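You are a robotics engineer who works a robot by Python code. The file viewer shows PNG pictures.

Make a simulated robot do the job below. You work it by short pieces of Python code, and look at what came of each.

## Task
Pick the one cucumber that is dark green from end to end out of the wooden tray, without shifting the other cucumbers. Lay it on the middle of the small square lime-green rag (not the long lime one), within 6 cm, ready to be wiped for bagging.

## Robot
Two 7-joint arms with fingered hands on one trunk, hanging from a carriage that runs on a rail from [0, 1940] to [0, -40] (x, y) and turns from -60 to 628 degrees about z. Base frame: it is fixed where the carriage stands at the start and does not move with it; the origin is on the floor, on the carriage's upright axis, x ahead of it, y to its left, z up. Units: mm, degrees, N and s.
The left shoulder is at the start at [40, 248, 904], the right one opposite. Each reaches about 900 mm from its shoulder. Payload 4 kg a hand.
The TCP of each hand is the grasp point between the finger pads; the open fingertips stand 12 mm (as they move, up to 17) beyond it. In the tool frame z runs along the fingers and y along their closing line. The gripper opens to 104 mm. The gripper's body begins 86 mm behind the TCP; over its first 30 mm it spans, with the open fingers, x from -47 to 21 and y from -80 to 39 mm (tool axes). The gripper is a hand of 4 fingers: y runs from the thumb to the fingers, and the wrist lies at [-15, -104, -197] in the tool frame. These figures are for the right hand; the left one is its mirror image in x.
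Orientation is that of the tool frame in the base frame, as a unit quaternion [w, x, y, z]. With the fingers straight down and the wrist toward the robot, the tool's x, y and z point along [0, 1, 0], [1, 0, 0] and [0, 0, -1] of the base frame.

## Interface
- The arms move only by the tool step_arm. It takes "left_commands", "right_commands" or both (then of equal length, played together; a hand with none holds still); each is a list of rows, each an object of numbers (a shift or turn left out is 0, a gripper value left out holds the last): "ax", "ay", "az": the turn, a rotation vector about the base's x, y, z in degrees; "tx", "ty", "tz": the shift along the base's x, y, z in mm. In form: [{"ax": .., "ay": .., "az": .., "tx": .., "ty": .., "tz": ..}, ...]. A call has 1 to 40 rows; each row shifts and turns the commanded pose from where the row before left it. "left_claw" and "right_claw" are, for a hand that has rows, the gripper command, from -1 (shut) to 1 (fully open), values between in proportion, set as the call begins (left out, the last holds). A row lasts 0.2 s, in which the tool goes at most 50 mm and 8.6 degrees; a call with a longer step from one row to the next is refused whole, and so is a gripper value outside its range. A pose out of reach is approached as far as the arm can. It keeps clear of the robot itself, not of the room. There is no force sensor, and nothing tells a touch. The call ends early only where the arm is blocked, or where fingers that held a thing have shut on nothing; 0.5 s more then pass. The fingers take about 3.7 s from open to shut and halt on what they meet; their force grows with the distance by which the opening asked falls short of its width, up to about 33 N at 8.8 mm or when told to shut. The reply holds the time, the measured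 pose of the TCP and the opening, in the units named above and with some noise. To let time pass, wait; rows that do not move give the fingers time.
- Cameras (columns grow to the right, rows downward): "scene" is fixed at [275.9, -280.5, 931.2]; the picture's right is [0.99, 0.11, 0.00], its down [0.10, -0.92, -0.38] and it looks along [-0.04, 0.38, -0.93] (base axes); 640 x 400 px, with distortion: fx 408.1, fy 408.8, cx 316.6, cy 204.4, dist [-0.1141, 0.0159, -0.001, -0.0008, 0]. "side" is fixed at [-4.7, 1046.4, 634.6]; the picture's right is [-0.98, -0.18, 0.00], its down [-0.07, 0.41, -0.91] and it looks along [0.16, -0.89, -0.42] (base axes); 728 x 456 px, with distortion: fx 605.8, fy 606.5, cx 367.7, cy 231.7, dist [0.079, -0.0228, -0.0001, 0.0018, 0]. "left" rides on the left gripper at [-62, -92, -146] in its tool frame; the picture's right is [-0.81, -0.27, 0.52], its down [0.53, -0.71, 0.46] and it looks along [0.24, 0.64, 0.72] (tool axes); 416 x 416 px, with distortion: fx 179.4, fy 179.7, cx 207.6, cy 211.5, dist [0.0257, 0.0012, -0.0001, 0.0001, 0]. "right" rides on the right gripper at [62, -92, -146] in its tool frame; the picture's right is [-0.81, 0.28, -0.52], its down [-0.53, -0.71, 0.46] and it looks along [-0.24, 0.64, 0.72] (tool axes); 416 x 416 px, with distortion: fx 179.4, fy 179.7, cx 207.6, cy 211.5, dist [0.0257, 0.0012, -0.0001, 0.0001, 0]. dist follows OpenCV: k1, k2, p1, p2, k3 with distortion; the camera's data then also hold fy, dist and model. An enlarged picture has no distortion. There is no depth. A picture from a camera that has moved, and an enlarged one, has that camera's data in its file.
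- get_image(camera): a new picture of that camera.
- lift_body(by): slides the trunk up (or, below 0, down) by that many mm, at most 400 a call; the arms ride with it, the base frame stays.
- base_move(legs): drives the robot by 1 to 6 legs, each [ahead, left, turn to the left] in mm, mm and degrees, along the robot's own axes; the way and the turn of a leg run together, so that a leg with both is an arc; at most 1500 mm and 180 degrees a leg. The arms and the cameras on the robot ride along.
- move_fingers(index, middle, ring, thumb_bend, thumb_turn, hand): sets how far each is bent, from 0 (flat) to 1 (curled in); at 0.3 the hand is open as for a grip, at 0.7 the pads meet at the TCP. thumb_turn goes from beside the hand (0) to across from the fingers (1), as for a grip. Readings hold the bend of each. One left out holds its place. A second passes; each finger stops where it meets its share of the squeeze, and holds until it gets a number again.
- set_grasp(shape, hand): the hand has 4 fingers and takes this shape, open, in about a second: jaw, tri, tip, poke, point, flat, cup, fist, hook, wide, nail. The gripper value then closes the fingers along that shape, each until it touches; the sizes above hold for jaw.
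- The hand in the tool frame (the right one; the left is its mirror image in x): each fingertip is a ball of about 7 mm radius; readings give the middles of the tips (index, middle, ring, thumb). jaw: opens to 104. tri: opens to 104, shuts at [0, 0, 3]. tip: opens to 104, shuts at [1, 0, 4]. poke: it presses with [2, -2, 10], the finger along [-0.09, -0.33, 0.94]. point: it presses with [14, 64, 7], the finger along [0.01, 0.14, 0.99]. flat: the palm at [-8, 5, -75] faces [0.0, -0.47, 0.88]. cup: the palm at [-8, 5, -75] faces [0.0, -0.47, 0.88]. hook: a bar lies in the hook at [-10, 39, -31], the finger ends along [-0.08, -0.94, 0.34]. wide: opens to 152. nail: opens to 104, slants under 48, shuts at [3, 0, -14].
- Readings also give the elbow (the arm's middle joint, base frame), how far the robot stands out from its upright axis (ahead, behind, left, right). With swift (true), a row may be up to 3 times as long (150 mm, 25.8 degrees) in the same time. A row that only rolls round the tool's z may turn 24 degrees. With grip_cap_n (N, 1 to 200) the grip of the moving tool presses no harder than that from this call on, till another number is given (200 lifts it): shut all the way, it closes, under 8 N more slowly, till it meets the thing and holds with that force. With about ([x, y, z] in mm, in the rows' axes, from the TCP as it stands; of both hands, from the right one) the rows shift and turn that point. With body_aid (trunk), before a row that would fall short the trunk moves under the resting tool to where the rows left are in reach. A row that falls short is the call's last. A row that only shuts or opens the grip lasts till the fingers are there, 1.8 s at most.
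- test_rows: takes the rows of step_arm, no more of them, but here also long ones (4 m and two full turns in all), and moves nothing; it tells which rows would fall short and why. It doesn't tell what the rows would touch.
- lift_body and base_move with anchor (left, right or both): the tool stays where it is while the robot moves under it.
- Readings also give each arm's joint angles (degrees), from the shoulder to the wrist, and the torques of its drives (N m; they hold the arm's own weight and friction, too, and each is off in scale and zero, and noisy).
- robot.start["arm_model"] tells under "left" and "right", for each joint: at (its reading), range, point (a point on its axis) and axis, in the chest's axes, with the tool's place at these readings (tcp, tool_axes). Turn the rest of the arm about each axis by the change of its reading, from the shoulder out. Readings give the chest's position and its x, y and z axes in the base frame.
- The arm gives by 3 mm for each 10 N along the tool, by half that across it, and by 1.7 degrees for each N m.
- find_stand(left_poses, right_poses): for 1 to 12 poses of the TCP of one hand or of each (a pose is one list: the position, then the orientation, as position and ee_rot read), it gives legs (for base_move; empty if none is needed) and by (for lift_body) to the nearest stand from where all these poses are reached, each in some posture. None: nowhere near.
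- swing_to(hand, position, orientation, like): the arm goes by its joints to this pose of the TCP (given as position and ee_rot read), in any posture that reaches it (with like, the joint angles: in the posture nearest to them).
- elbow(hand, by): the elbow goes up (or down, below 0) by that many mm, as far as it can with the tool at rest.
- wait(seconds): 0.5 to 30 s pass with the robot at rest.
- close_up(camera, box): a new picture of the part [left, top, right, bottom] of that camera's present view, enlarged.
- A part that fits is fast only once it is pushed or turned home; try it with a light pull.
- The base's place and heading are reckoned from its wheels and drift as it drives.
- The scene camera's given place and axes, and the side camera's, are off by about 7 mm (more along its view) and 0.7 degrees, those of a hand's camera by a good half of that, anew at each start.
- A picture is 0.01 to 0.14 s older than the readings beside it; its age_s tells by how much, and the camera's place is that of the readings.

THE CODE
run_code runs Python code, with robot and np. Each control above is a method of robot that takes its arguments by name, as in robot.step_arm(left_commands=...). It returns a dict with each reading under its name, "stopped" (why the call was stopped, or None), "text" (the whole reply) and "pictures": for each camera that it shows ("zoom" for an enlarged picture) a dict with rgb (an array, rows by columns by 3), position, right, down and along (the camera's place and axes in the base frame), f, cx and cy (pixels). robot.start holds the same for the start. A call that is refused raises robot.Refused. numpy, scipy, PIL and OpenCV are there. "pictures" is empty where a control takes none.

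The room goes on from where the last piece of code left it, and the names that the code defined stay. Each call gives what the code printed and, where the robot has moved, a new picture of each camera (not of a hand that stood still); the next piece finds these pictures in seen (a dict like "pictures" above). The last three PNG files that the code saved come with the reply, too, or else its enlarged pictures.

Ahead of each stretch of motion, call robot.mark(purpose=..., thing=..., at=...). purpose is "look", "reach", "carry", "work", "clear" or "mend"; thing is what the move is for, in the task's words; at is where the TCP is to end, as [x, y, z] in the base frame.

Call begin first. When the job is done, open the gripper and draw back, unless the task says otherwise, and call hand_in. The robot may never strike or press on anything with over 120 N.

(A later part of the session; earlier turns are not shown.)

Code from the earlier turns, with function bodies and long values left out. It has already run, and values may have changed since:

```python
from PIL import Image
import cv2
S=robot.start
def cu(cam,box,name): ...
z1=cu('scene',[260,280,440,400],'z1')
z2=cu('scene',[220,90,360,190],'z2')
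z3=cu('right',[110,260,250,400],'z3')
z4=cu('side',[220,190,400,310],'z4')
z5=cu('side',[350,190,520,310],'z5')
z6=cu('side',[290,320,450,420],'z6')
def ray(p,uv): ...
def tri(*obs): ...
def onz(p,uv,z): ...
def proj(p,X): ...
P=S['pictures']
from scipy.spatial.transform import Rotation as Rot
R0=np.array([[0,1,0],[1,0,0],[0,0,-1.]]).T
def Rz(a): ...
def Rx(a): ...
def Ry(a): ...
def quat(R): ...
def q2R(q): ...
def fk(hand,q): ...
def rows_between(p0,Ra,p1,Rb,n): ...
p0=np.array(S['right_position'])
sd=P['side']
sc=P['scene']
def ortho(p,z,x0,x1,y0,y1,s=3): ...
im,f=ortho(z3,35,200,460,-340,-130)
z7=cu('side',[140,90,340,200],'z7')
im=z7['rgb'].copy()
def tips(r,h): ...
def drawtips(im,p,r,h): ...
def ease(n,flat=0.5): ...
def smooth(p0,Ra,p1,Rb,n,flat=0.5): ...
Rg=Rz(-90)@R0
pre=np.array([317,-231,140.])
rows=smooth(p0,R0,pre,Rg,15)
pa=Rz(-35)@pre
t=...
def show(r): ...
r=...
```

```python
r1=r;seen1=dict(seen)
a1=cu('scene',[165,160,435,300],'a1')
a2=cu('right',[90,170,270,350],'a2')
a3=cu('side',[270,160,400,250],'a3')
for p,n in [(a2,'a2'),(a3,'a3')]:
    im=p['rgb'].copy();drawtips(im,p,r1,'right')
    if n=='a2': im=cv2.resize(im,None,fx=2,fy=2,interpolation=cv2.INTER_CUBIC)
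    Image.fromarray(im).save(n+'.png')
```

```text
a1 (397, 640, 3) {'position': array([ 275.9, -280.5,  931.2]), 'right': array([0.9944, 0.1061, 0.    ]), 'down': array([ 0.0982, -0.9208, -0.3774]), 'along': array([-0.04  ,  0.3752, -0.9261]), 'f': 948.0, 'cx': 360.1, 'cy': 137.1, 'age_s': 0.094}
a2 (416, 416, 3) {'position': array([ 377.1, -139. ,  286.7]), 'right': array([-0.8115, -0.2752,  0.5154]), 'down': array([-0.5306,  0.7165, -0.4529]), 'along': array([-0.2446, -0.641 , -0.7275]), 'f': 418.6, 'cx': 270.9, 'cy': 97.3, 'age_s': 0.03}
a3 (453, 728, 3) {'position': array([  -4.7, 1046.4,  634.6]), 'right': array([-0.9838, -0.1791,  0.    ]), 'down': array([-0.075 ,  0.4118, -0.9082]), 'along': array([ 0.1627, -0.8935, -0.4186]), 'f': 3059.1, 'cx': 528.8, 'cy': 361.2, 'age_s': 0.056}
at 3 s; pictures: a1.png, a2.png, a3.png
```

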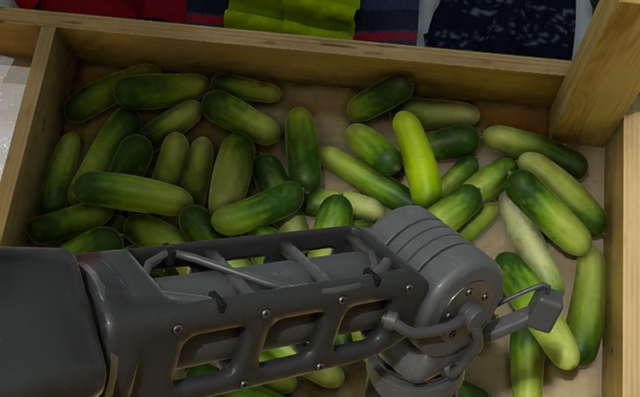

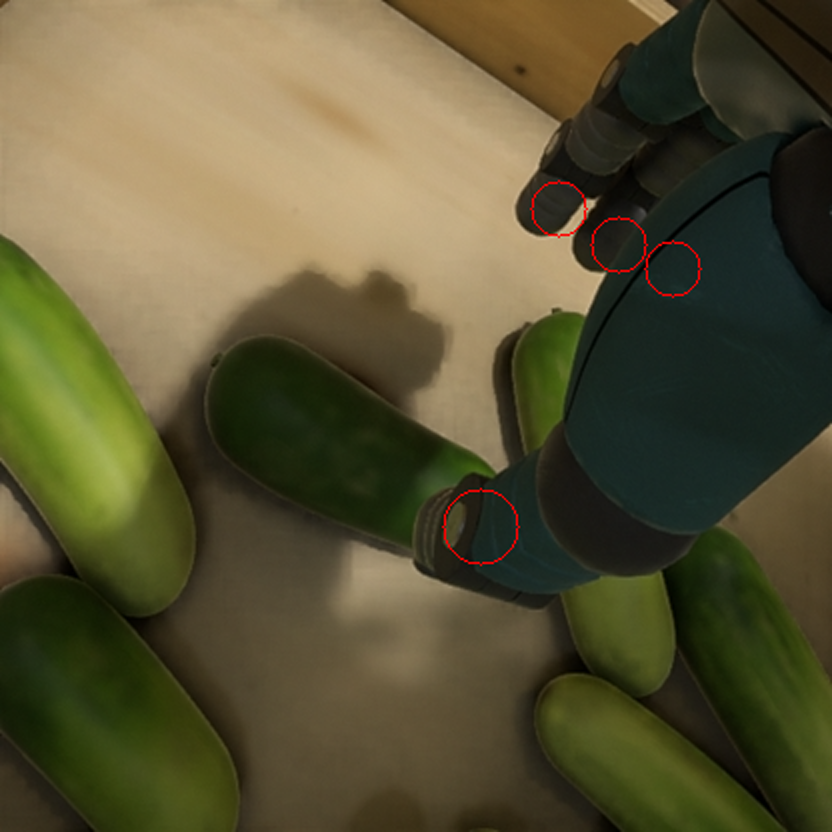

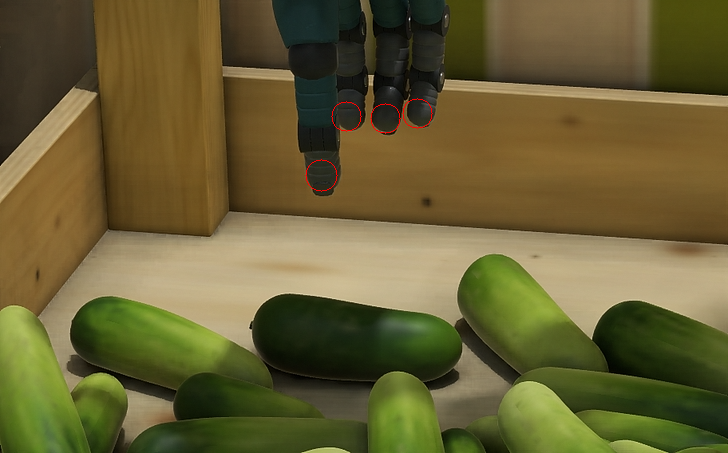

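```python
def corr(p):
    q=dict(p);q['position']=p['position']+2.5*p['right'];return q
a2c=corr(a2)
print('stem',tri((a2c,(108,179.5)),(a3,(251,325))))
print('cap',tri((a2c,(136,201.5)),(a3,(294,333))))
print('mid',tri((a2c,(180,227.5)),(a3,(350,340))))
print('nb cap',tri((a2c,(66,272)),(a3,(240,380))))
print('post foot',tri((corr(seen1['right']),(146.5,167)),(a3,(211,236))),tri((corr(seen1['right']),(119,148)),(a3,(107,230))))
print('bright top',tri((a1,(406,125)),(z4,(350,315))))
im,f=ortho(a2c,35,200,460,-340,-130)
for t in tips(r1,'right'): cv2.circle(im,f(t[0],t[1]),24,(255,0,0),1)
Image.fromarray(im).save('o1.png')
im,f=ortho(corr(z3),35,200,460,-340,-130)
for t in tips(r1,'right'): cv2.circle(im,f(t[0],t[1]),24,(255,0,0),1)
Image.fromarray(im).save('o2.png')
robot.mark(purpose='reach',thing='dark green cucumber',at=[316,-232,141])
r=robot.base_move(legs=[[0,0,35]],anchor='right');show(r);print(r['text'][:300])
```

```text
stem (array([ 365.1, -236. ,   41. ]), [2.1, 2.1])
cap (array([ 344.1, -233.3,   39.3]), [2.7, 2.7])
mid (array([ 314.8, -231.2,   39.4]), [1.2, 1.2])
nb cap (array([ 357.6, -185.3,   36.1]), [2.7, 2.7])
post foot (array([ 427.4, -384.1,   22.2]), [2.1, 2.1]) (array([ 483.7, -385.7,   21.3]), [1.2, 1.2])
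bright top (array([285.1,  80. ,  86.1]), [3.0, 3.0])
stopped None
clock 8.9
right_position [317.5, -231.0, 139.7]
right_ee_rot [-0.001, 1.0, 0.003, 0.001]
right_opening 62.7
right_fingertips [[6.4, 38.0, 3.7], [-12.0, 38.7, 3.4], [-27.3, 38.9, 0.1], [-0.4, -39.7, 3.1]]
right_bend [0.46, 0.46, 0.46, 0.46, 1.0]
right_joint angles [-24.1, 9.6, -7.9, 72.1, -20.6, -75.1, 145.4]
right_joint torques [-0.6, 1.85, 0.37, 4.42, -0.48, -0.53, 0.05]
right_elbow [121.9, -279.5, 599.9]
left_position [253.3, 382.9, 293.8]
robot x, y, heading [0.6, -0.8, 35.3]
stands out [505.0, 140.0, 477.0, 427.0]
chest position [0.9, -1.9, 904.7]
trunk travel left (down, up) [-26.0, 737.0]
clock: 8.9
left_position: [253.3, 382.9, 293.8]
left_ee_rot: [0.0, 0.46, 0.888, -0.001]
left_opening: 103.8
left_shape: jaw
left_bend: [0.3, 0.3, 0.3, 0.3, 0.97]
left_fingertips: [[-6.1, 58.6, 2.5], [10.7, 58.6, 4.1], [27.0, 60.1, 0.5], [-0.5, -59.1, 1.9]]
left_joint angles: [2.1, 30.6, -45.5, 94.0,
at 9 s; pictures: scene, left, side, o1.png, o2.png
```

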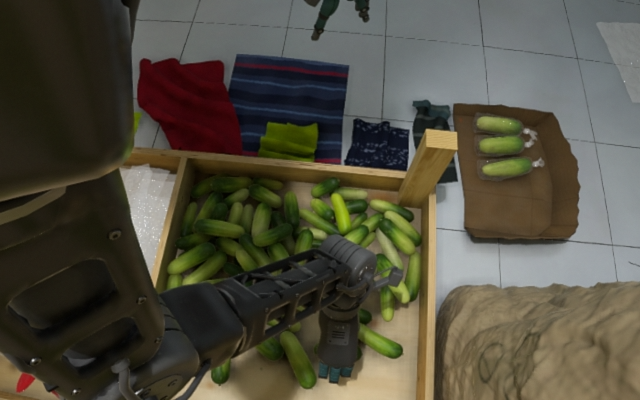

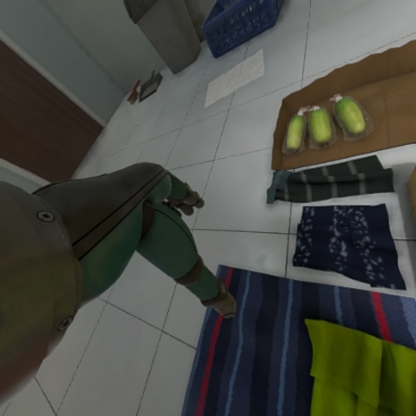

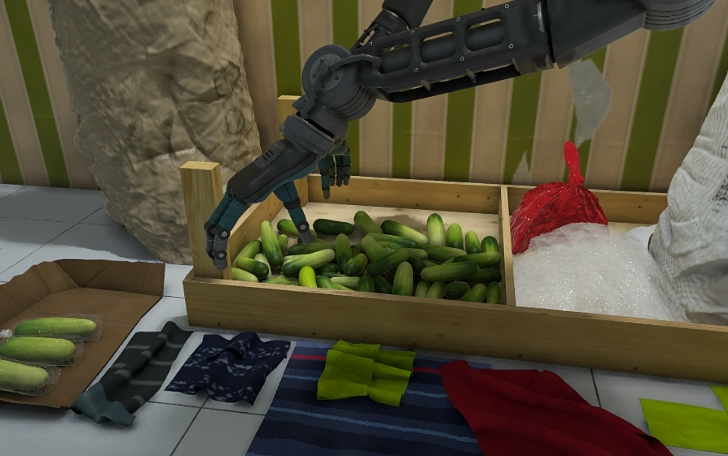

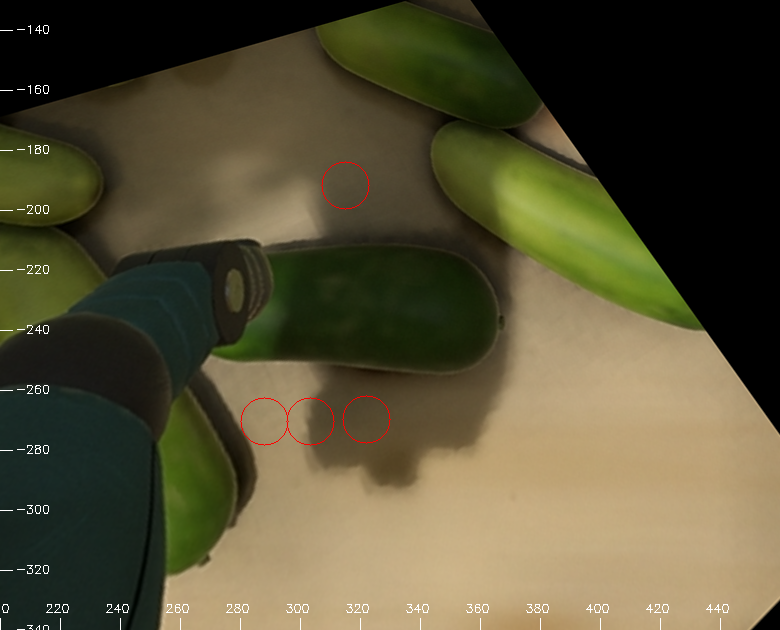

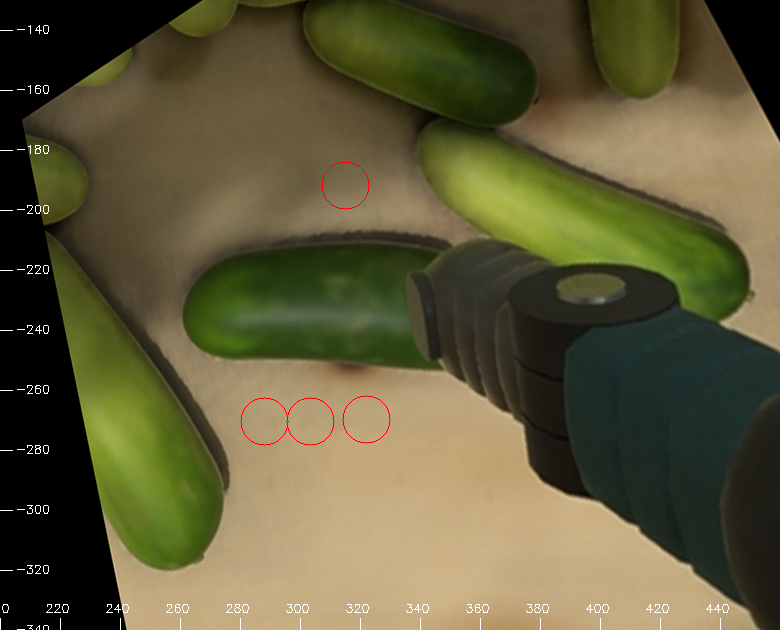

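```python
robot.mark(purpose='reach',thing='dark green cucumber',at=[321,-230,38])
r=robot.lift_body(by=-26);show(r);r2=r
b2=cu('right',[90,170,270,350],'b2')
b3=cu('side',[270,160,400,250],'b3')
im=b3['rgb'].copy();drawtips(im,b3,r2,'right');Image.fromarray(im).save('b3.png')
im,f=ortho(corr(b2),39,200,460,-340,-130)
for t in tips(r2,'right'): cv2.circle(im,f(t[0],t[1]),24,(255,0,0),1)
Image.fromarray(im).save('o1.png')
rows=smooth(r['right_position'],q2R(r['right_ee_rot']),[321,-230,38],Rg,7)
print(robot.test_rows(right_commands=rows)['text'])
```

```text
stopped None
clock 10.0
right_position [317.0, -230.7, 113.7]
right_ee_rot [-0.001, 1.0, 0.004, 0.001]
right_opening 62.7
right_fingertips [[6.4, 38.0, 3.7], [-12.0, 38.7, 3.4], [-27.3, 38.9, 0.1], [-0.4, -39.7, 3.1]]
right_bend [0.46, 0.46, 0.46, 0.46, 1.0]
right_joint angles [-24.1, 9.6, -7.9, 72.1, -20.6, -75.2, 145.4]
right_joint torques [-0.16, 2.07, 0.36, 4.06, -0.54, -0.44, 0.07]
right_elbow [120.6, -280.4, 572.7]
left_position [255.8, 383.4, 268.3]
robot x, y, heading [0.6, -0.8, 35.3]
stands out [505.0, 140.0, 477.0, 427.0]
chest position [-0.1, -0.0, 879.0]
trunk travel left (down, up) [0.0, 763.0]
b2 (416, 416, 3) {'position': array([ 377.3, -137.9,  260.5]), 'right': array([-0.8105, -0.2784,  0.5154]), 'down': array([-0.5343,  0.7121, -0.4554]), 'along': array([-0.2402, -0.6444, -0.726 ]), 'f': 418.6, 'cx': 270.9, 'cy': 97.3, 'age_s': 0.046}
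b3 (453, 728, 3) {'position': array([  -4.7, 1046.4,  634.6]), 'right': array([-0.9838, -0.1791,  0.    ]), 'down': array([-0.075 ,  0.4118, -0.9082]), 'along': array([ 0.1627, -0.8935, -0.4186]), 'f': 3059.1, 'cx': 528.8, 'cy': 361.2, 'age_s': 0.072}
every row is in reach
right fingertips at the last pose, as now bent (base frame): [[327.0, -268.0, 34.0], [310.0, -268.0, 34.0], [294.0, -269.0, 38.0], [321.0, -190.0, 35.0]]
at 10 s; pictures: scene, right, left, side, b2.png, b3.png, o1.png
```

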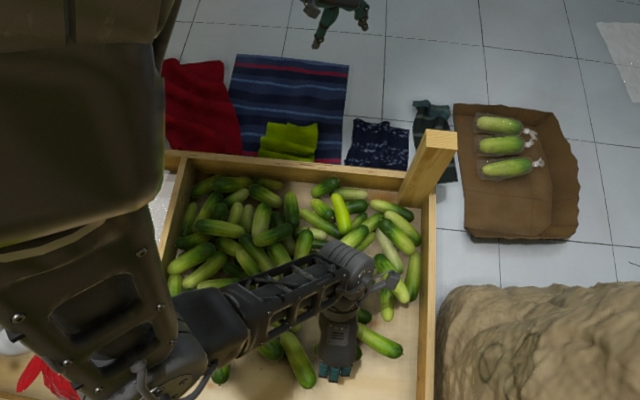

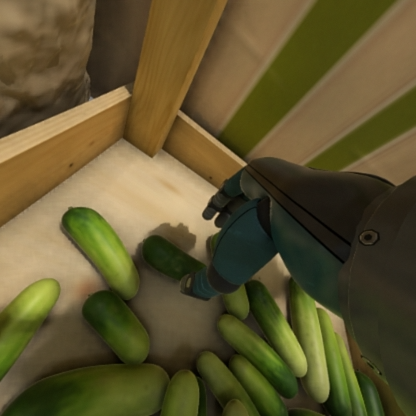

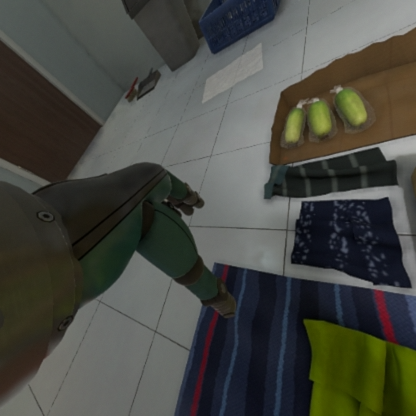

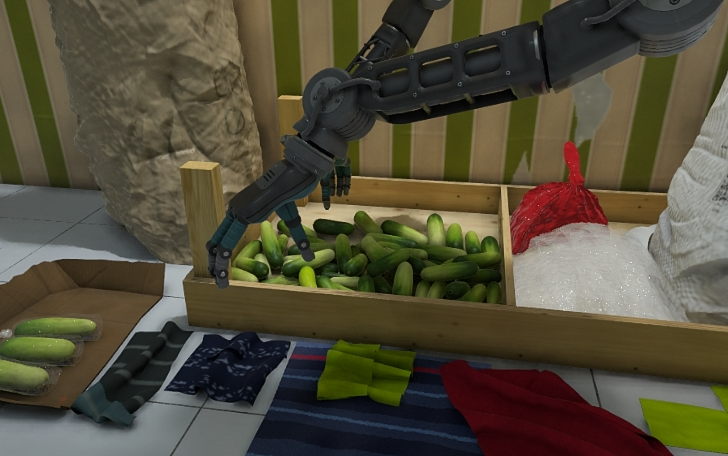

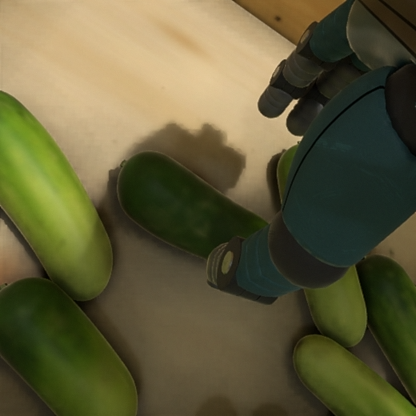

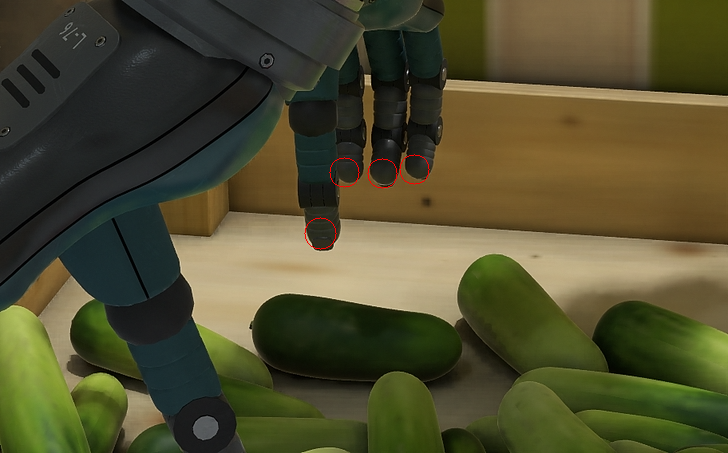

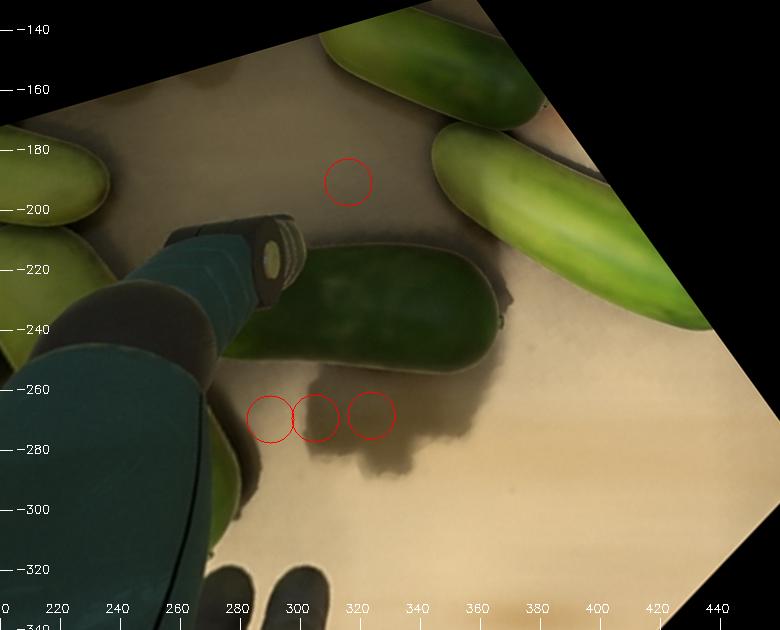

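```python
g=[322,-231.5,38]
rows=smooth(r['right_position'],Rg,g,Rg,6)
robot.mark(purpose='reach',thing='dark green cucumber',at=g)
r=robot.step_arm(right_commands=rows);show(r);r3=r
c2=cu('right',[120,150,300,330],'c2')
c3=cu('side',[270,160,400,250],'c3')
im=c3['rgb'].copy();drawtips(im,c3,r3,'right');Image.fromarray(im).save('c3.png')
```

```text
stopped None
clock 11.7
right_position [321.2, -231.2, 37.3]
right_ee_rot [-0.001, 1.0, 0.004, 0.001]
right_opening 62.7
right_fingertips [[6.4, 38.0, 3.7], [-12.0, 38.7, 3.4], [-27.3, 38.9, 0.1], [-0.4, -39.7, 3.1]]
right_bend [0.46, 0.46, 0.46, 0.46, 1.0]
right_joint angles [-8.0, 6.4, -9.4, 38.8, -24.4, -59.3, 152.2]
right_joint torques [1.54, 2.19, 0.34, 2.79, -0.32, -0.63, 0.0]
right_elbow [185.5, -214.6, 553.4]
left_position [253.9, 382.2, 266.2]
robot x, y, heading [0.6, -0.8, 35.3]
stands out [504.0, 94.0, 477.0, 430.0]
chest position [-0.3, -0.4, 878.9]
trunk travel left (down, up) [0.0, 763.0]
c2 (416, 416, 3) {'position': array([ 383.8, -139.5,  183.8]), 'right': array([-0.8116, -0.279 ,  0.5132]), 'down': array([-0.5333,  0.7124, -0.4561]), 'along': array([-0.2384, -0.644 , -0.727 ]), 'f': 417.4, 'cx': 202.4, 'cy': 142.9, 'age_s': 0.048}
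c3 (453, 728, 3) {'position': array([  -4.7, 1046.4,  634.6]), 'right': array([-0.9838, -0.1791,  0.    ]), 'down': array([-0.075 ,  0.4118, -0.9082]), 'along': array([ 0.1627, -0.8935, -0.4186]), 'f': 3059.1, 'cx': 528.8, 'cy': 361.2, 'age_s': 0.041}
at 12 s; pictures: scene, right, side, c2.png, c3.png
```

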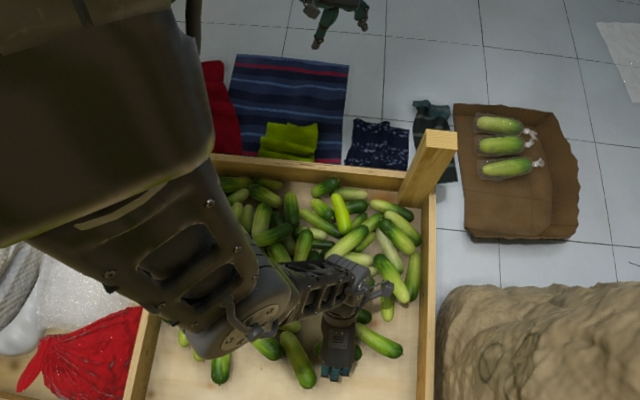

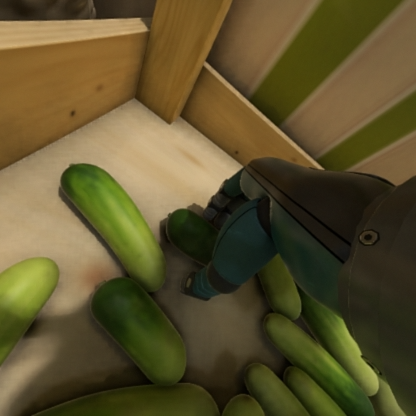

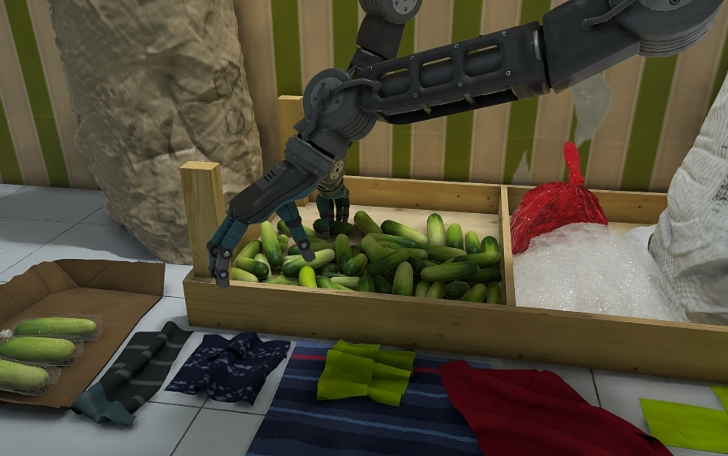

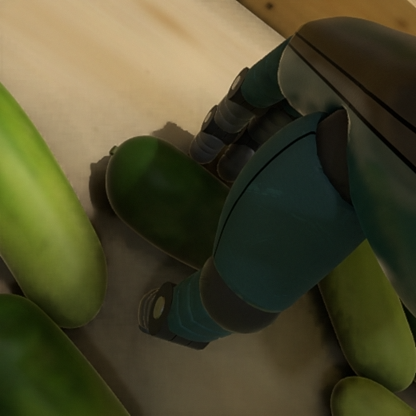

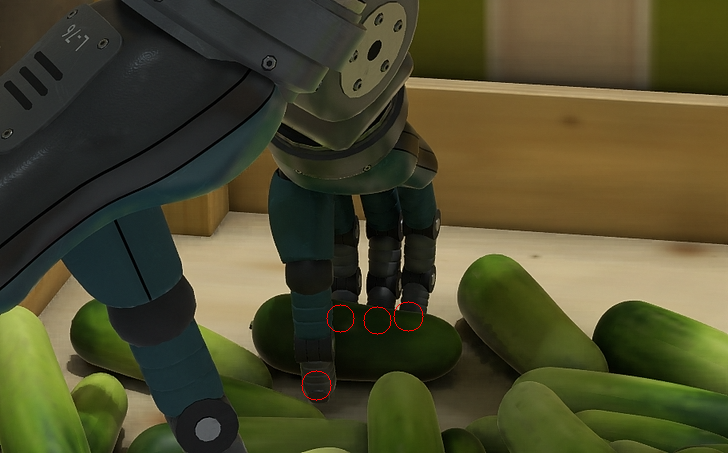

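```python
r=robot.step_arm(right_commands=[{'tz':0}],right_claw=-1,grip_cap_n=12);show(r);r4=r
d2=cu('right',[120,150,300,330],'d2')
d3=cu('side',[270,160,400,250],'d3')
```

```text
stopped None
clock 13.9
right_position [321.1, -231.4, 37.1]
right_ee_rot [-0.001, 1.0, 0.004, 0.001]
right_opening 31.2
right_fingertips [[5.2, 19.8, 4.1], [-10.6, 20.5, 3.4], [-28.4, 20.6, 0.1], [1.3, -25.3, 3.1]]
right_bend [0.6, 0.6, 0.6, 0.56, 1.0]
right_joint angles [-8.0, 6.4, -9.4, 38.7, -24.4, -59.2, 152.2]
right_joint torques [2.34, 1.87, 0.15, 2.26, -0.39, -0.66, 0.05]
right_elbow [185.5, -214.6, 553.4]
left_position [254.0, 382.6, 266.3]
robot x, y, heading [0.6, -0.8, 35.3]
stands out [505.0, 94.0, 477.0, 422.0]
chest position [-0.3, -0.1, 878.9]
trunk travel left (down, up) [0.0, 763.0]
d2 (416, 416, 3) {'position': array([ 383.8, -139.8,  183.5]), 'right': array([-0.8116, -0.2787,  0.5134]), 'down': array([-0.5333,  0.7123, -0.4563]), 'along': array([-0.2385, -0.6442, -0.7267]), 'f': 417.4, 'cx': 202.4, 'cy': 142.9, 'age_s': 0.033}
d3 (453, 728, 3) {'position': array([  -4.7, 1046.4,  634.6]), 'right': array([-0.9838, -0.1791,  0.    ]), 'down': array([-0.075 ,  0.4118, -0.9082]), 'along': array([ 0.1627, -0.8935, -0.4186]), 'f': 3059.1, 'cx': 528.8, 'cy': 361.2, 'age_s': 0.06}
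at 14 s; pictures: scene, right, side, d2.png, d3.png
```

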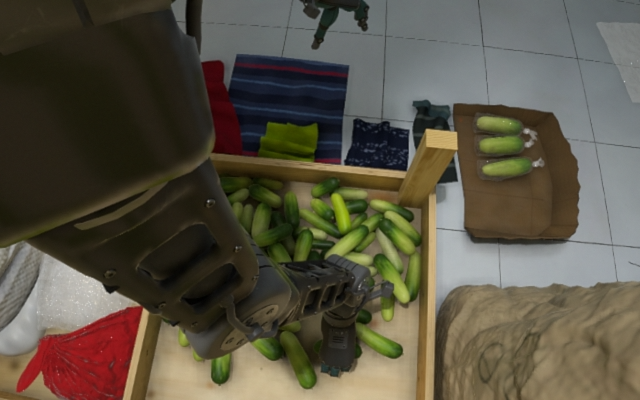

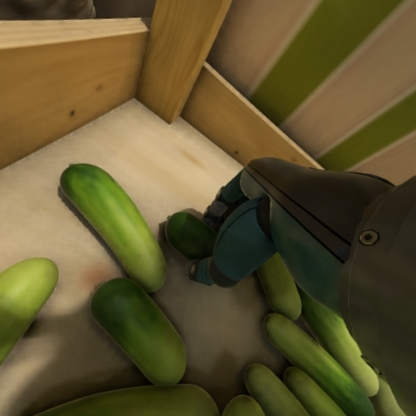

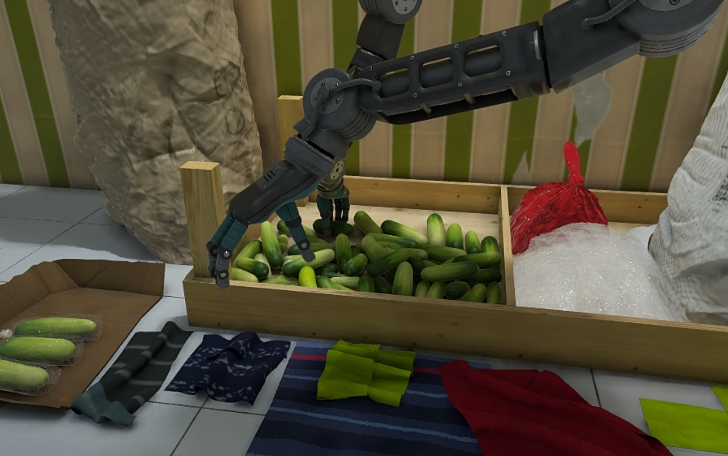

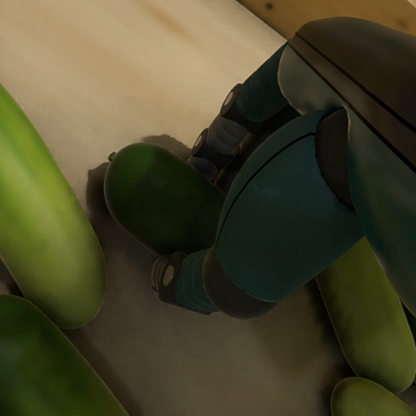

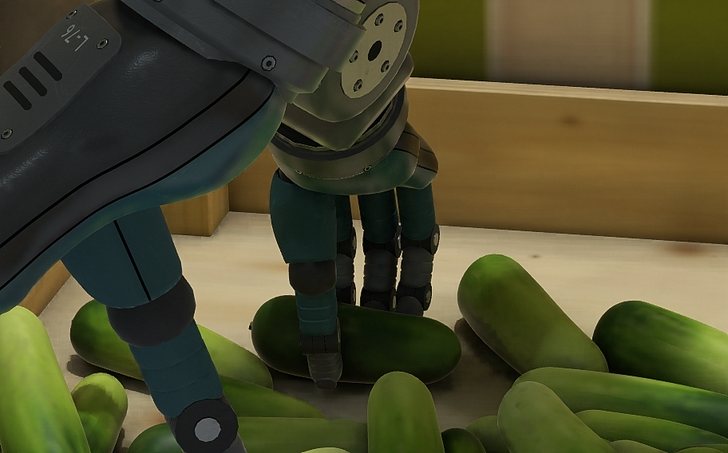

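```python
L=robot.get_image(camera='left')['pictures']['left']
# calibrate scene camera against side-camera floor points and the hand-measured cucumber
from scipy.optimize import least_squares
pairs=[((z2,(233,131)),(z6,(496,390)),4),((sc,(236.7,54)),None,None)]
pts=[(z1,(357,240),[365,-236,40]),(z1,(279,224),[313,-231,39]),(z2,(233,131),onz(z6,(496,390),4))]
print('knuckle out', onz(seen['scene'],(335,377),80), 'cuc mid',onz(z1,(279,224),39))
print('front wall top outer edge by left cam',[onz(P['left'],uv,97) for uv in [(276,303),(300,358),(324,410)]])
print('side wall foot',[onz(z6,uv,0) for uv in [(10,73),(400,116),(720,147)]])
print('rag corners side',[onz(z6,uv,4) for uv in [(496,390),(125,360),(572,146),(410,113)]])
print('rag corner left cam',onz(L,(304,320),8))
ims=[]
for p in [z2,z6,L]:
    im,f=ortho(p,20,40,240,140,350,s=2);ims.append(np.clip(im.astype(float)*1.6,0,255).astype(np.uint8))
Image.fromarray(np.hstack(ims)).save('rag.png')
im,f=ortho(P['left'],97,200,520,60,260,s=2);Image.fromarray(im).save('wall.png')
e1=cu('scene',[290,330,390,400],'e1')
im,f=ortho(e1,80,260,380,-330,-200,s=4);Image.fromarray(np.clip(im.astype(float)*1.6,0,255).astype(np.uint8)).save('e1.png')
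```

```text
knuckle out [ 313.7 -294.2   80. ] cuc mid [ 317.3 -240.8   39. ]
front wall top outer edge by left cam [array([390.9, 166.8,  97. ]), array([320.9, 171.5,  97. ]), array([273.1, 173.4,  97. ])]
side wall foot [array([296.2, 161.2,   0. ]), array([138. , 162.1,   0. ]), array([ 14. , 160.1,   0. ])]
rag corners side [array([ 79.6, 316.4,   4. ]), array([206.2, 324.1,   4. ]), array([ 69.4, 175.1,   4. ]), array([133.6, 165. ,   4. ])]
rag corner left cam [208.7 328.3   8. ]
e1 (397, 640, 3) {'position': array([ 275.9, -280.5,  931.2]), 'right': array([0.9944, 0.1061, 0.    ]), 'down': array([ 0.0982, -0.9208, -0.3774]), 'along': array([-0.04  ,  0.3752, -0.9261]), 'f': 2162.4, 'cx': 191.0, 'cy': -672.7, 'age_s': 0.098}
at 14 s; pictures: rag.png, wall.png, e1.png
```

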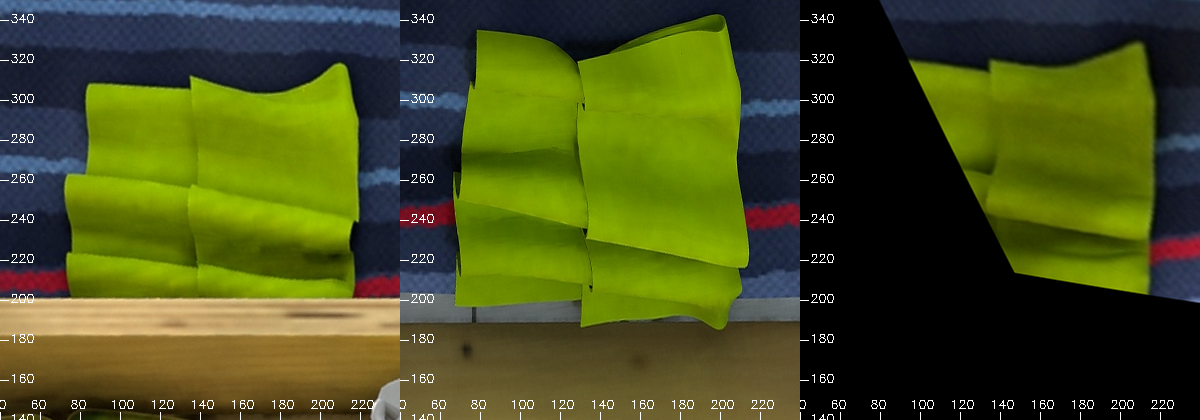

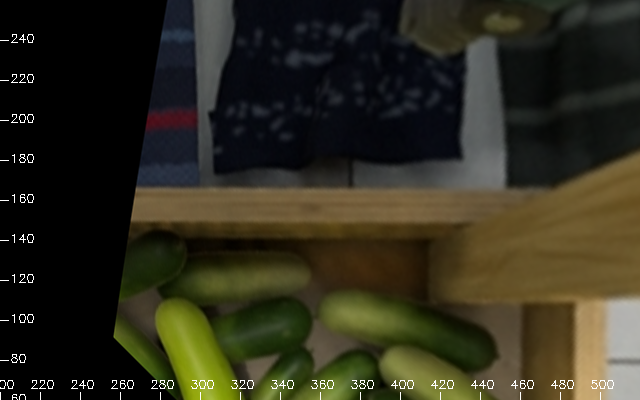

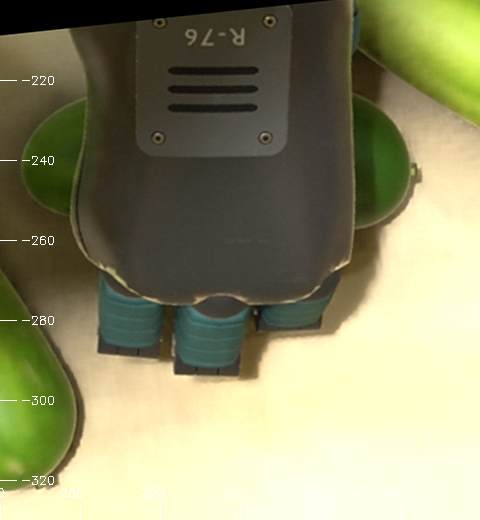

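```python
def bez(Ps,Ra,Rb,n,flat=0.4):
    Ps=[np.array(p,float) for p in Ps];ts=np.r_[0,np.cumsum(ease(n,flat))]
    def at(t):
        Q=Ps
        while len(Q)>1: Q=[(1-t)*a+t*b for a,b in zip(Q,Q[1:])]
        return Q[0]
    rv=Rot.from_matrix(Rb@Ra.T).as_rotvec(degrees=True);out=[]
    for a,b in zip(ts,ts[1:]):
        d=at(b)-at(a);w=b*b-a*a
        out.append(dict(ax=float(rv[0]*w),ay=float(rv[1]*w),az=float(rv[2]*w),tx=float(d[0]),ty=float(d[1]),tz=float(d[2])))
    return out
Rp=Rz(-5)@Rg
up=[150,-215,165]
rows=bez([g,[322,-231.5,170],up],Rg,Rp,12)
t=robot.test_rows(right_commands=rows+rows_between(up,Rp,[150,-215,19],Rp,15));print(t['text'])
if 'every row is in reach' in t['text']:
    robot.mark(purpose='carry',thing='dark green cucumber',at=up)
    r=robot.step_arm(right_commands=rows);show(r);r5=r
    f2=cu('right',[120,150,300,330],'f2')
    f3=cu('side',[330,130,460,220],'f3')
    f1=cu('scene',[260,280,440,400],'f1')
```

```text
every row is in reach
right fingertips at the last pose, as now bent (base frame): [[153.0, -236.0, 16.0], [137.0, -234.0, 17.0], [121.0, -233.0, 20.0], [152.0, -190.0, 17.0]]
stopped None
clock 16.7
right_position [149.1, -215.2, 163.7]
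right_ee_rot [-0.002, 0.999, -0.042, 0.002]
right_opening 29.7
right_fingertips [[5.6, 20.4, 4.3], [-11.4, 20.2, 3.9], [-26.6, 19.8, -0.3], [1.3, -25.3, 3.1]]
right_bend [0.6, 0.6, 0.6, 0.56, 1.0]
right_joint angles [-44.4, 2.4, -13.8, 89.7, -29.4, -79.7, 158.2]
right_joint torques [-6.32, -1.0, -1.23, 4.53, -0.41, -0.75, 0.04]
right_elbow [15.7, -302.2, 627.5]
left_position [254.0, 382.5, 266.3]
robot x, y, heading [0.6, -0.8, 35.3]
stands out [505.0, 243.0, 477.0, 313.0]
chest position [-0.3, -0.2, 878.9]
trunk travel left (down, up) [0.0, 763.0]
f2 (416, 416, 3) {'position': array([ 219.3, -128.8,  310.8]), 'right': array([-0.8334, -0.2074,  0.5123]), 'down': array([-0.4695,  0.7548, -0.4582]), 'along': array([-0.2917, -0.6223, -0.7264]), 'f': 417.4, 'cx': 202.4, 'cy': 142.9, 'age_s': 0.036}
f3 (453, 728, 3) {'position': array([  -4.7, 1046.4,  634.6]), 'right': array([-0.9838, -0.1791,  0.    ]), 'down': array([-0.075 ,  0.4118, -0.9082]), 'along': array([ 0.1627, -0.8935, -0.4186]), 'f': 3061.9, 'cx': 226.6, 'cy': 512.1, 'age_s': 0.062}
f1 (397, 640, 3) {'position': array([ 275.9, -280.5,  931.2]), 'right': array([0.9944, 0.1061, 0.    ]), 'down': array([ 0.0982, -0.9208, -0.3774]), 'along': array([-0.04  ,  0.3752, -0.9261]), 'f': 1270.2, 'cx': 210.4, 'cy': -236.3, 'age_s': 0.034}
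at 17 s; pictures: scene, right, side, f2.png, f3.png, f1.png
```

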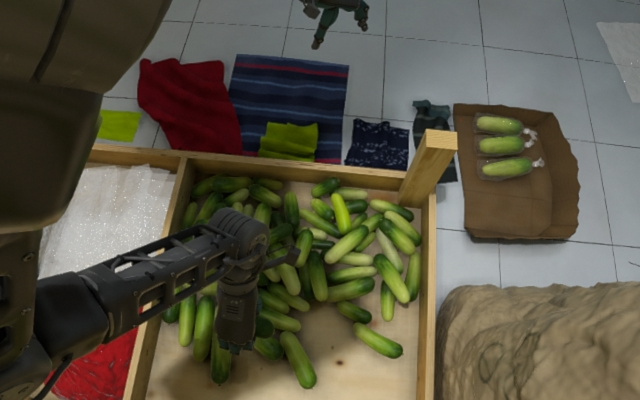

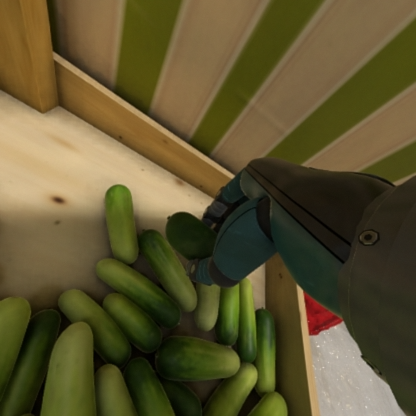

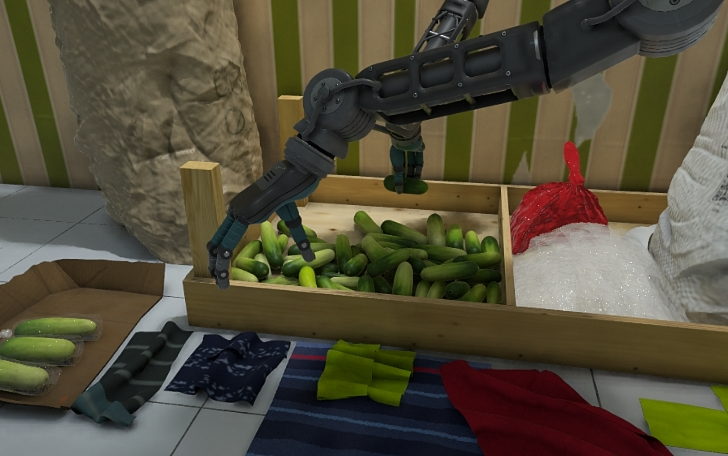

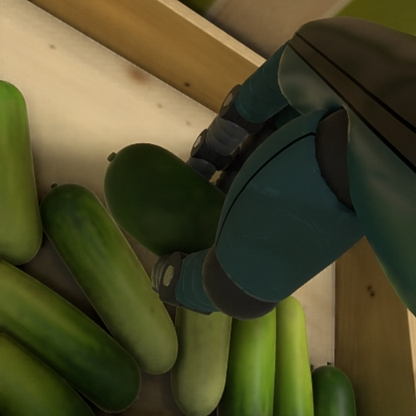

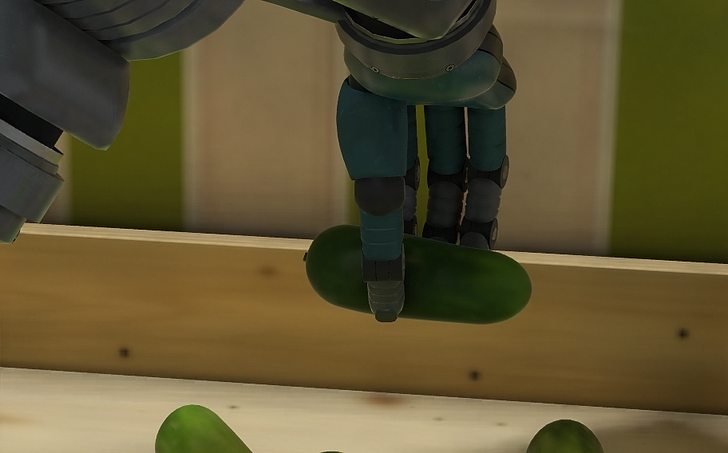

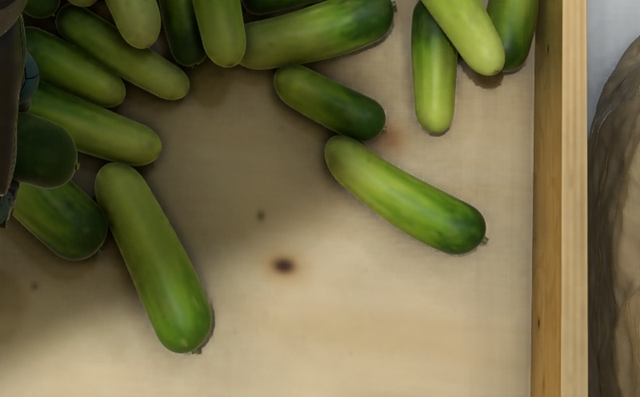

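```python
h1=tri((a1,(226,222)),(z5,(243,245)));h2=tri((a1,(92,188)),(z5,(497,297)));print(h1,h2)
if max(h1[0][2],h2[0][2])<110:
    hd=np.radians(35.3);D=453
    robot.mark(purpose='carry',thing='dark green cucumber',at=[149,238,164])
    r=robot.base_move(legs=[[float(D*np.sin(hd)),float(D*np.cos(hd)),0]]);show(r);r6=r
    g3=cu('side',[270,230,470,420],'g3')
    im=g3['rgb'].copy();drawtips(im,g3,r6,'right');Image.fromarray(im).save('g3.png')
    g2=cu('right',[70,150,300,380],'g2')
    ims=[]
    for z in [20,97]:
        im,f=ortho(corr(g2),z,40,260,120,350,s=2);im=np.clip(im.astype(float)*1.6,0,255).astype(np.uint8)
        for t in tips(r6,'right'): cv2.circle(im,f(t[0],t[1]),14,(255,0,0),1)
        ims.append(im)
    Image.fromarray(np.hstack(ims)).save('rag.png')
```

```text
(array([122.4, -35.1,  82.4]), [1.5, 1.5]) (array([-11.8, -13.1,  75.3]), [1.9, 1.9])
stopped None
clock 20.1
right_position [151.2, 243.5, 164.2]
right_ee_rot [-0.001, 0.999, -0.039, 0.003]
right_opening 29.8
right_fingertips [[5.6, 20.4, 4.3], [-11.4, 20.2, 3.9], [-26.6, 19.8, -0.3], [1.3, -25.3, 3.1]]
right_bend [0.6, 0.6, 0.6, 0.56, 1.0]
right_joint angles [-44.4, 2.3, -13.8, 89.7, -29.4, -79.6, 158.1]
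right_joint torques [-5.79, -0.77, -1.16, 4.35, -0.38, -0.67, 0.03]
right_elbow [12.2, 155.3, 625.5]
left_position [252.4, 842.0, 268.3]
robot x, y, heading [-3.6, 457.7, 35.7]
stands out [505.0, 243.0, 477.0, 313.0]
chest position [0.9, 457.3, 877.7]
trunk travel left (down, up) [0.0, 763.0]
g3 (453, 728, 3) {'position': array([  -4.7, 1046.4,  634.6]), 'right': array([-0.9838, -0.1791,  0.    ]), 'down': array([-0.075 ,  0.4118, -0.9082]), 'along': array([ 0.1627, -0.8935, -0.4186]), 'f': 1457.5, 'cx': 358.6, 'cy': 4.0, 'age_s': 0.066}
g2 (416, 416, 3) {'position': array([218. , 330.6, 310.4]), 'right': array([-0.8322, -0.2115,  0.5125]), 'down': array([-0.4729,  0.7534, -0.4567]), 'along': array([-0.2896, -0.6225, -0.7271]), 'f': 329.0, 'cx': 248.0, 'cy': 113.2, 'age_s': 0.04}
at 20 s; pictures: scene, right, left, side, g3.png, g2.png, rag.png
```

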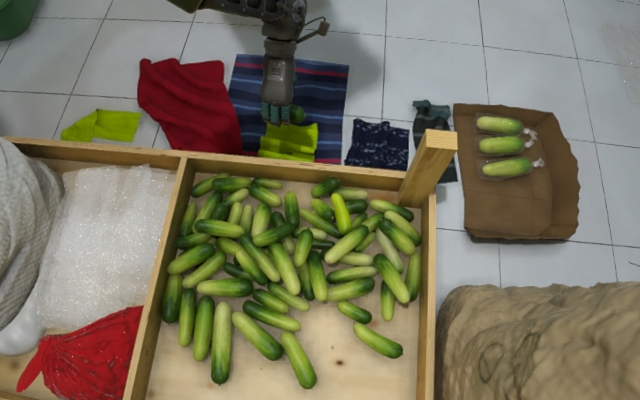

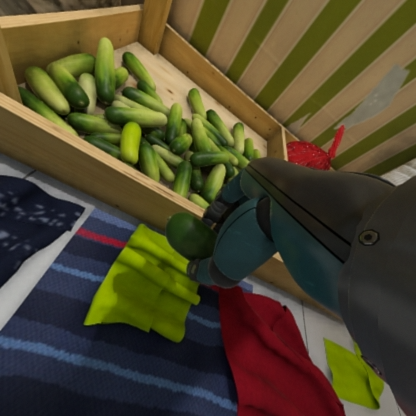

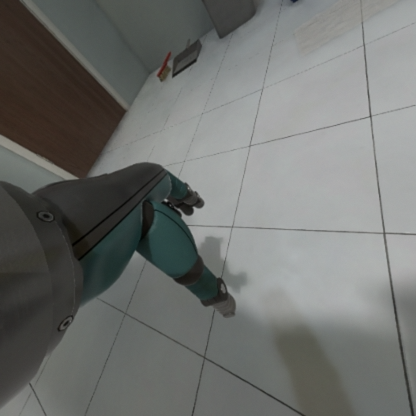

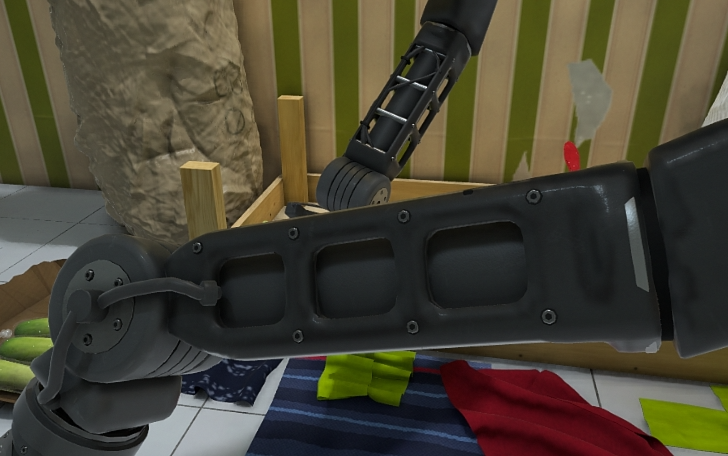

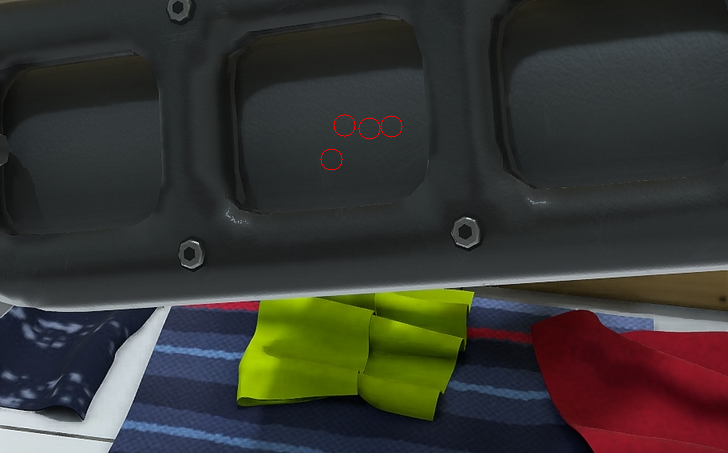

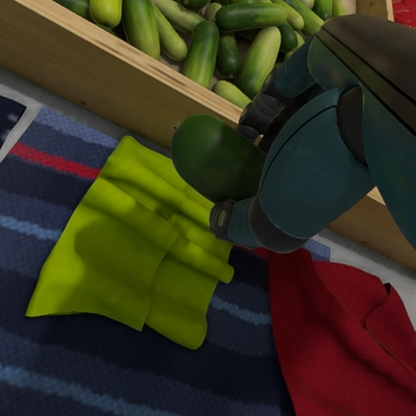

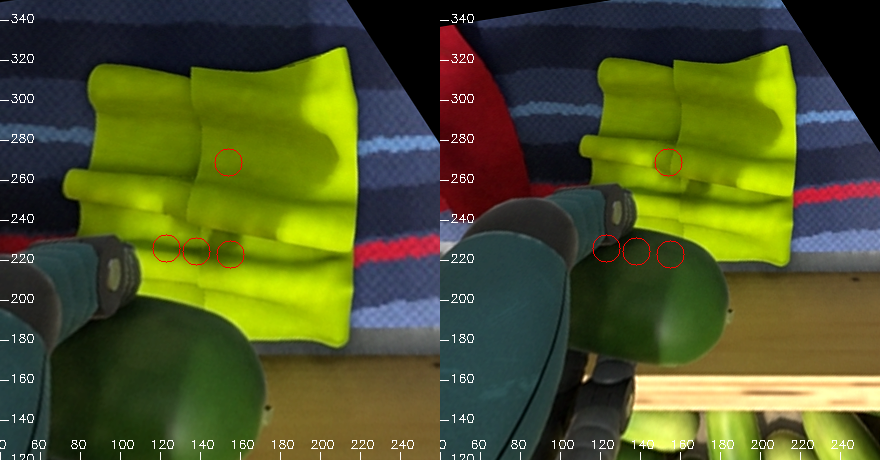

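```python
pl=[150,235,40]
rows=smooth(r['right_position'],Rp,pl,Rp,9,flat=0.2)
t=robot.test_rows(right_commands=rows+[{'tz':-10},{'tz':-10}]);print(t['text'])
robot.mark(purpose='carry',thing='dark green cucumber',at=pl)
r=robot.step_arm(right_commands=rows);show(r);r7=r
def look(tag):
    a=cu('right',[120,150,300,330],tag+'2');b=cu('side',[305,335,425,410],tag+'3');c=cu('scene',[235,100,345,170],tag+'1')
    for p,n in [(a,'2'),(b,'3'),(c,'1')]:
        im=(255*(p['rgb']/255.)**0.7).astype(np.uint8)
        if n=='2': im=cv2.resize(im,None,fx=1.6,fy=1.6,interpolation=cv2.INTER_CUBIC)
        Image.fromarray(im).save(tag+n+'.png')
    return a,b,c
h=look('h')
```

```text
every row is in reach
right fingertips at the last pose, as now bent (base frame): [[154.0, 215.0, 16.0], [137.0, 216.0, 16.0], [121.0, 217.0, 19.0], [151.0, 260.0, 17.0]]
stopped None
clock 22.2
right_position [149.6, 235.9, 37.3]
right_ee_rot [-0.001, 0.999, -0.039, 0.003]
right_opening 28.4
right_fingertips [[5.6, 20.4, 4.3], [-9.9, 19.6, 3.8], [-27.5, 20.3, -0.9], [1.3, -25.3, 3.1]]
right_bend [0.6, 0.61, 0.6, 0.57, 1.0]
right_joint angles [-22.8, -1.4, -12.4, 46.0, -32.4, -59.8, 168.3]
right_joint torques [-3.35, -1.42, -0.81, 1.81, -0.21, -0.75, 0.0]
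right_elbow [89.2, 233.6, 565.4]
left_position [252.1, 842.5, 268.3]
robot x, y, heading [-3.6, 457.8, 35.7]
stands out [505.0, 130.0, 478.0, 313.0]
chest position [0.6, 457.7, 877.7]
trunk travel left (down, up) [0.0, 763.0]
h2 (416, 416, 3) {'position': array([216.8, 322.5, 185.4]), 'right': array([-0.8315, -0.2116,  0.5137]), 'down': array([-0.4735,  0.7533, -0.4563]), 'along': array([-0.2905, -0.6227, -0.7266]), 'f': 417.4, 'cx': 202.4, 'cy': 142.9, 'age_s': 0.025}
h3 (453, 728, 3) {'position': array([  -4.7, 1046.4,  634.6]), 'right': array([-0.9838, -0.1791,  0.    ]), 'down': array([-0.075 ,  0.4118, -0.9082]), 'along': array([ 0.1627, -0.8935, -0.4186]), 'f': 3685.6, 'cx': 380.6, 'cy': -624.7, 'age_s': 0.084}
h1 (397, 640, 3) {'position': array([ 275.9, -280.5,  931.2]), 'right': array([0.9944, 0.1061, 0.    ]), 'down': array([ 0.0982, -0.9208, -0.3774]), 'along': array([-0.04  ,  0.3752, -0.9261]), 'f': 2280.2, 'cx': 470.5, 'cy': 588.7, 'age_s': 0.056}
at 22 s; pictures: scene, right, side, h2.png, h3.png, h1.png
```

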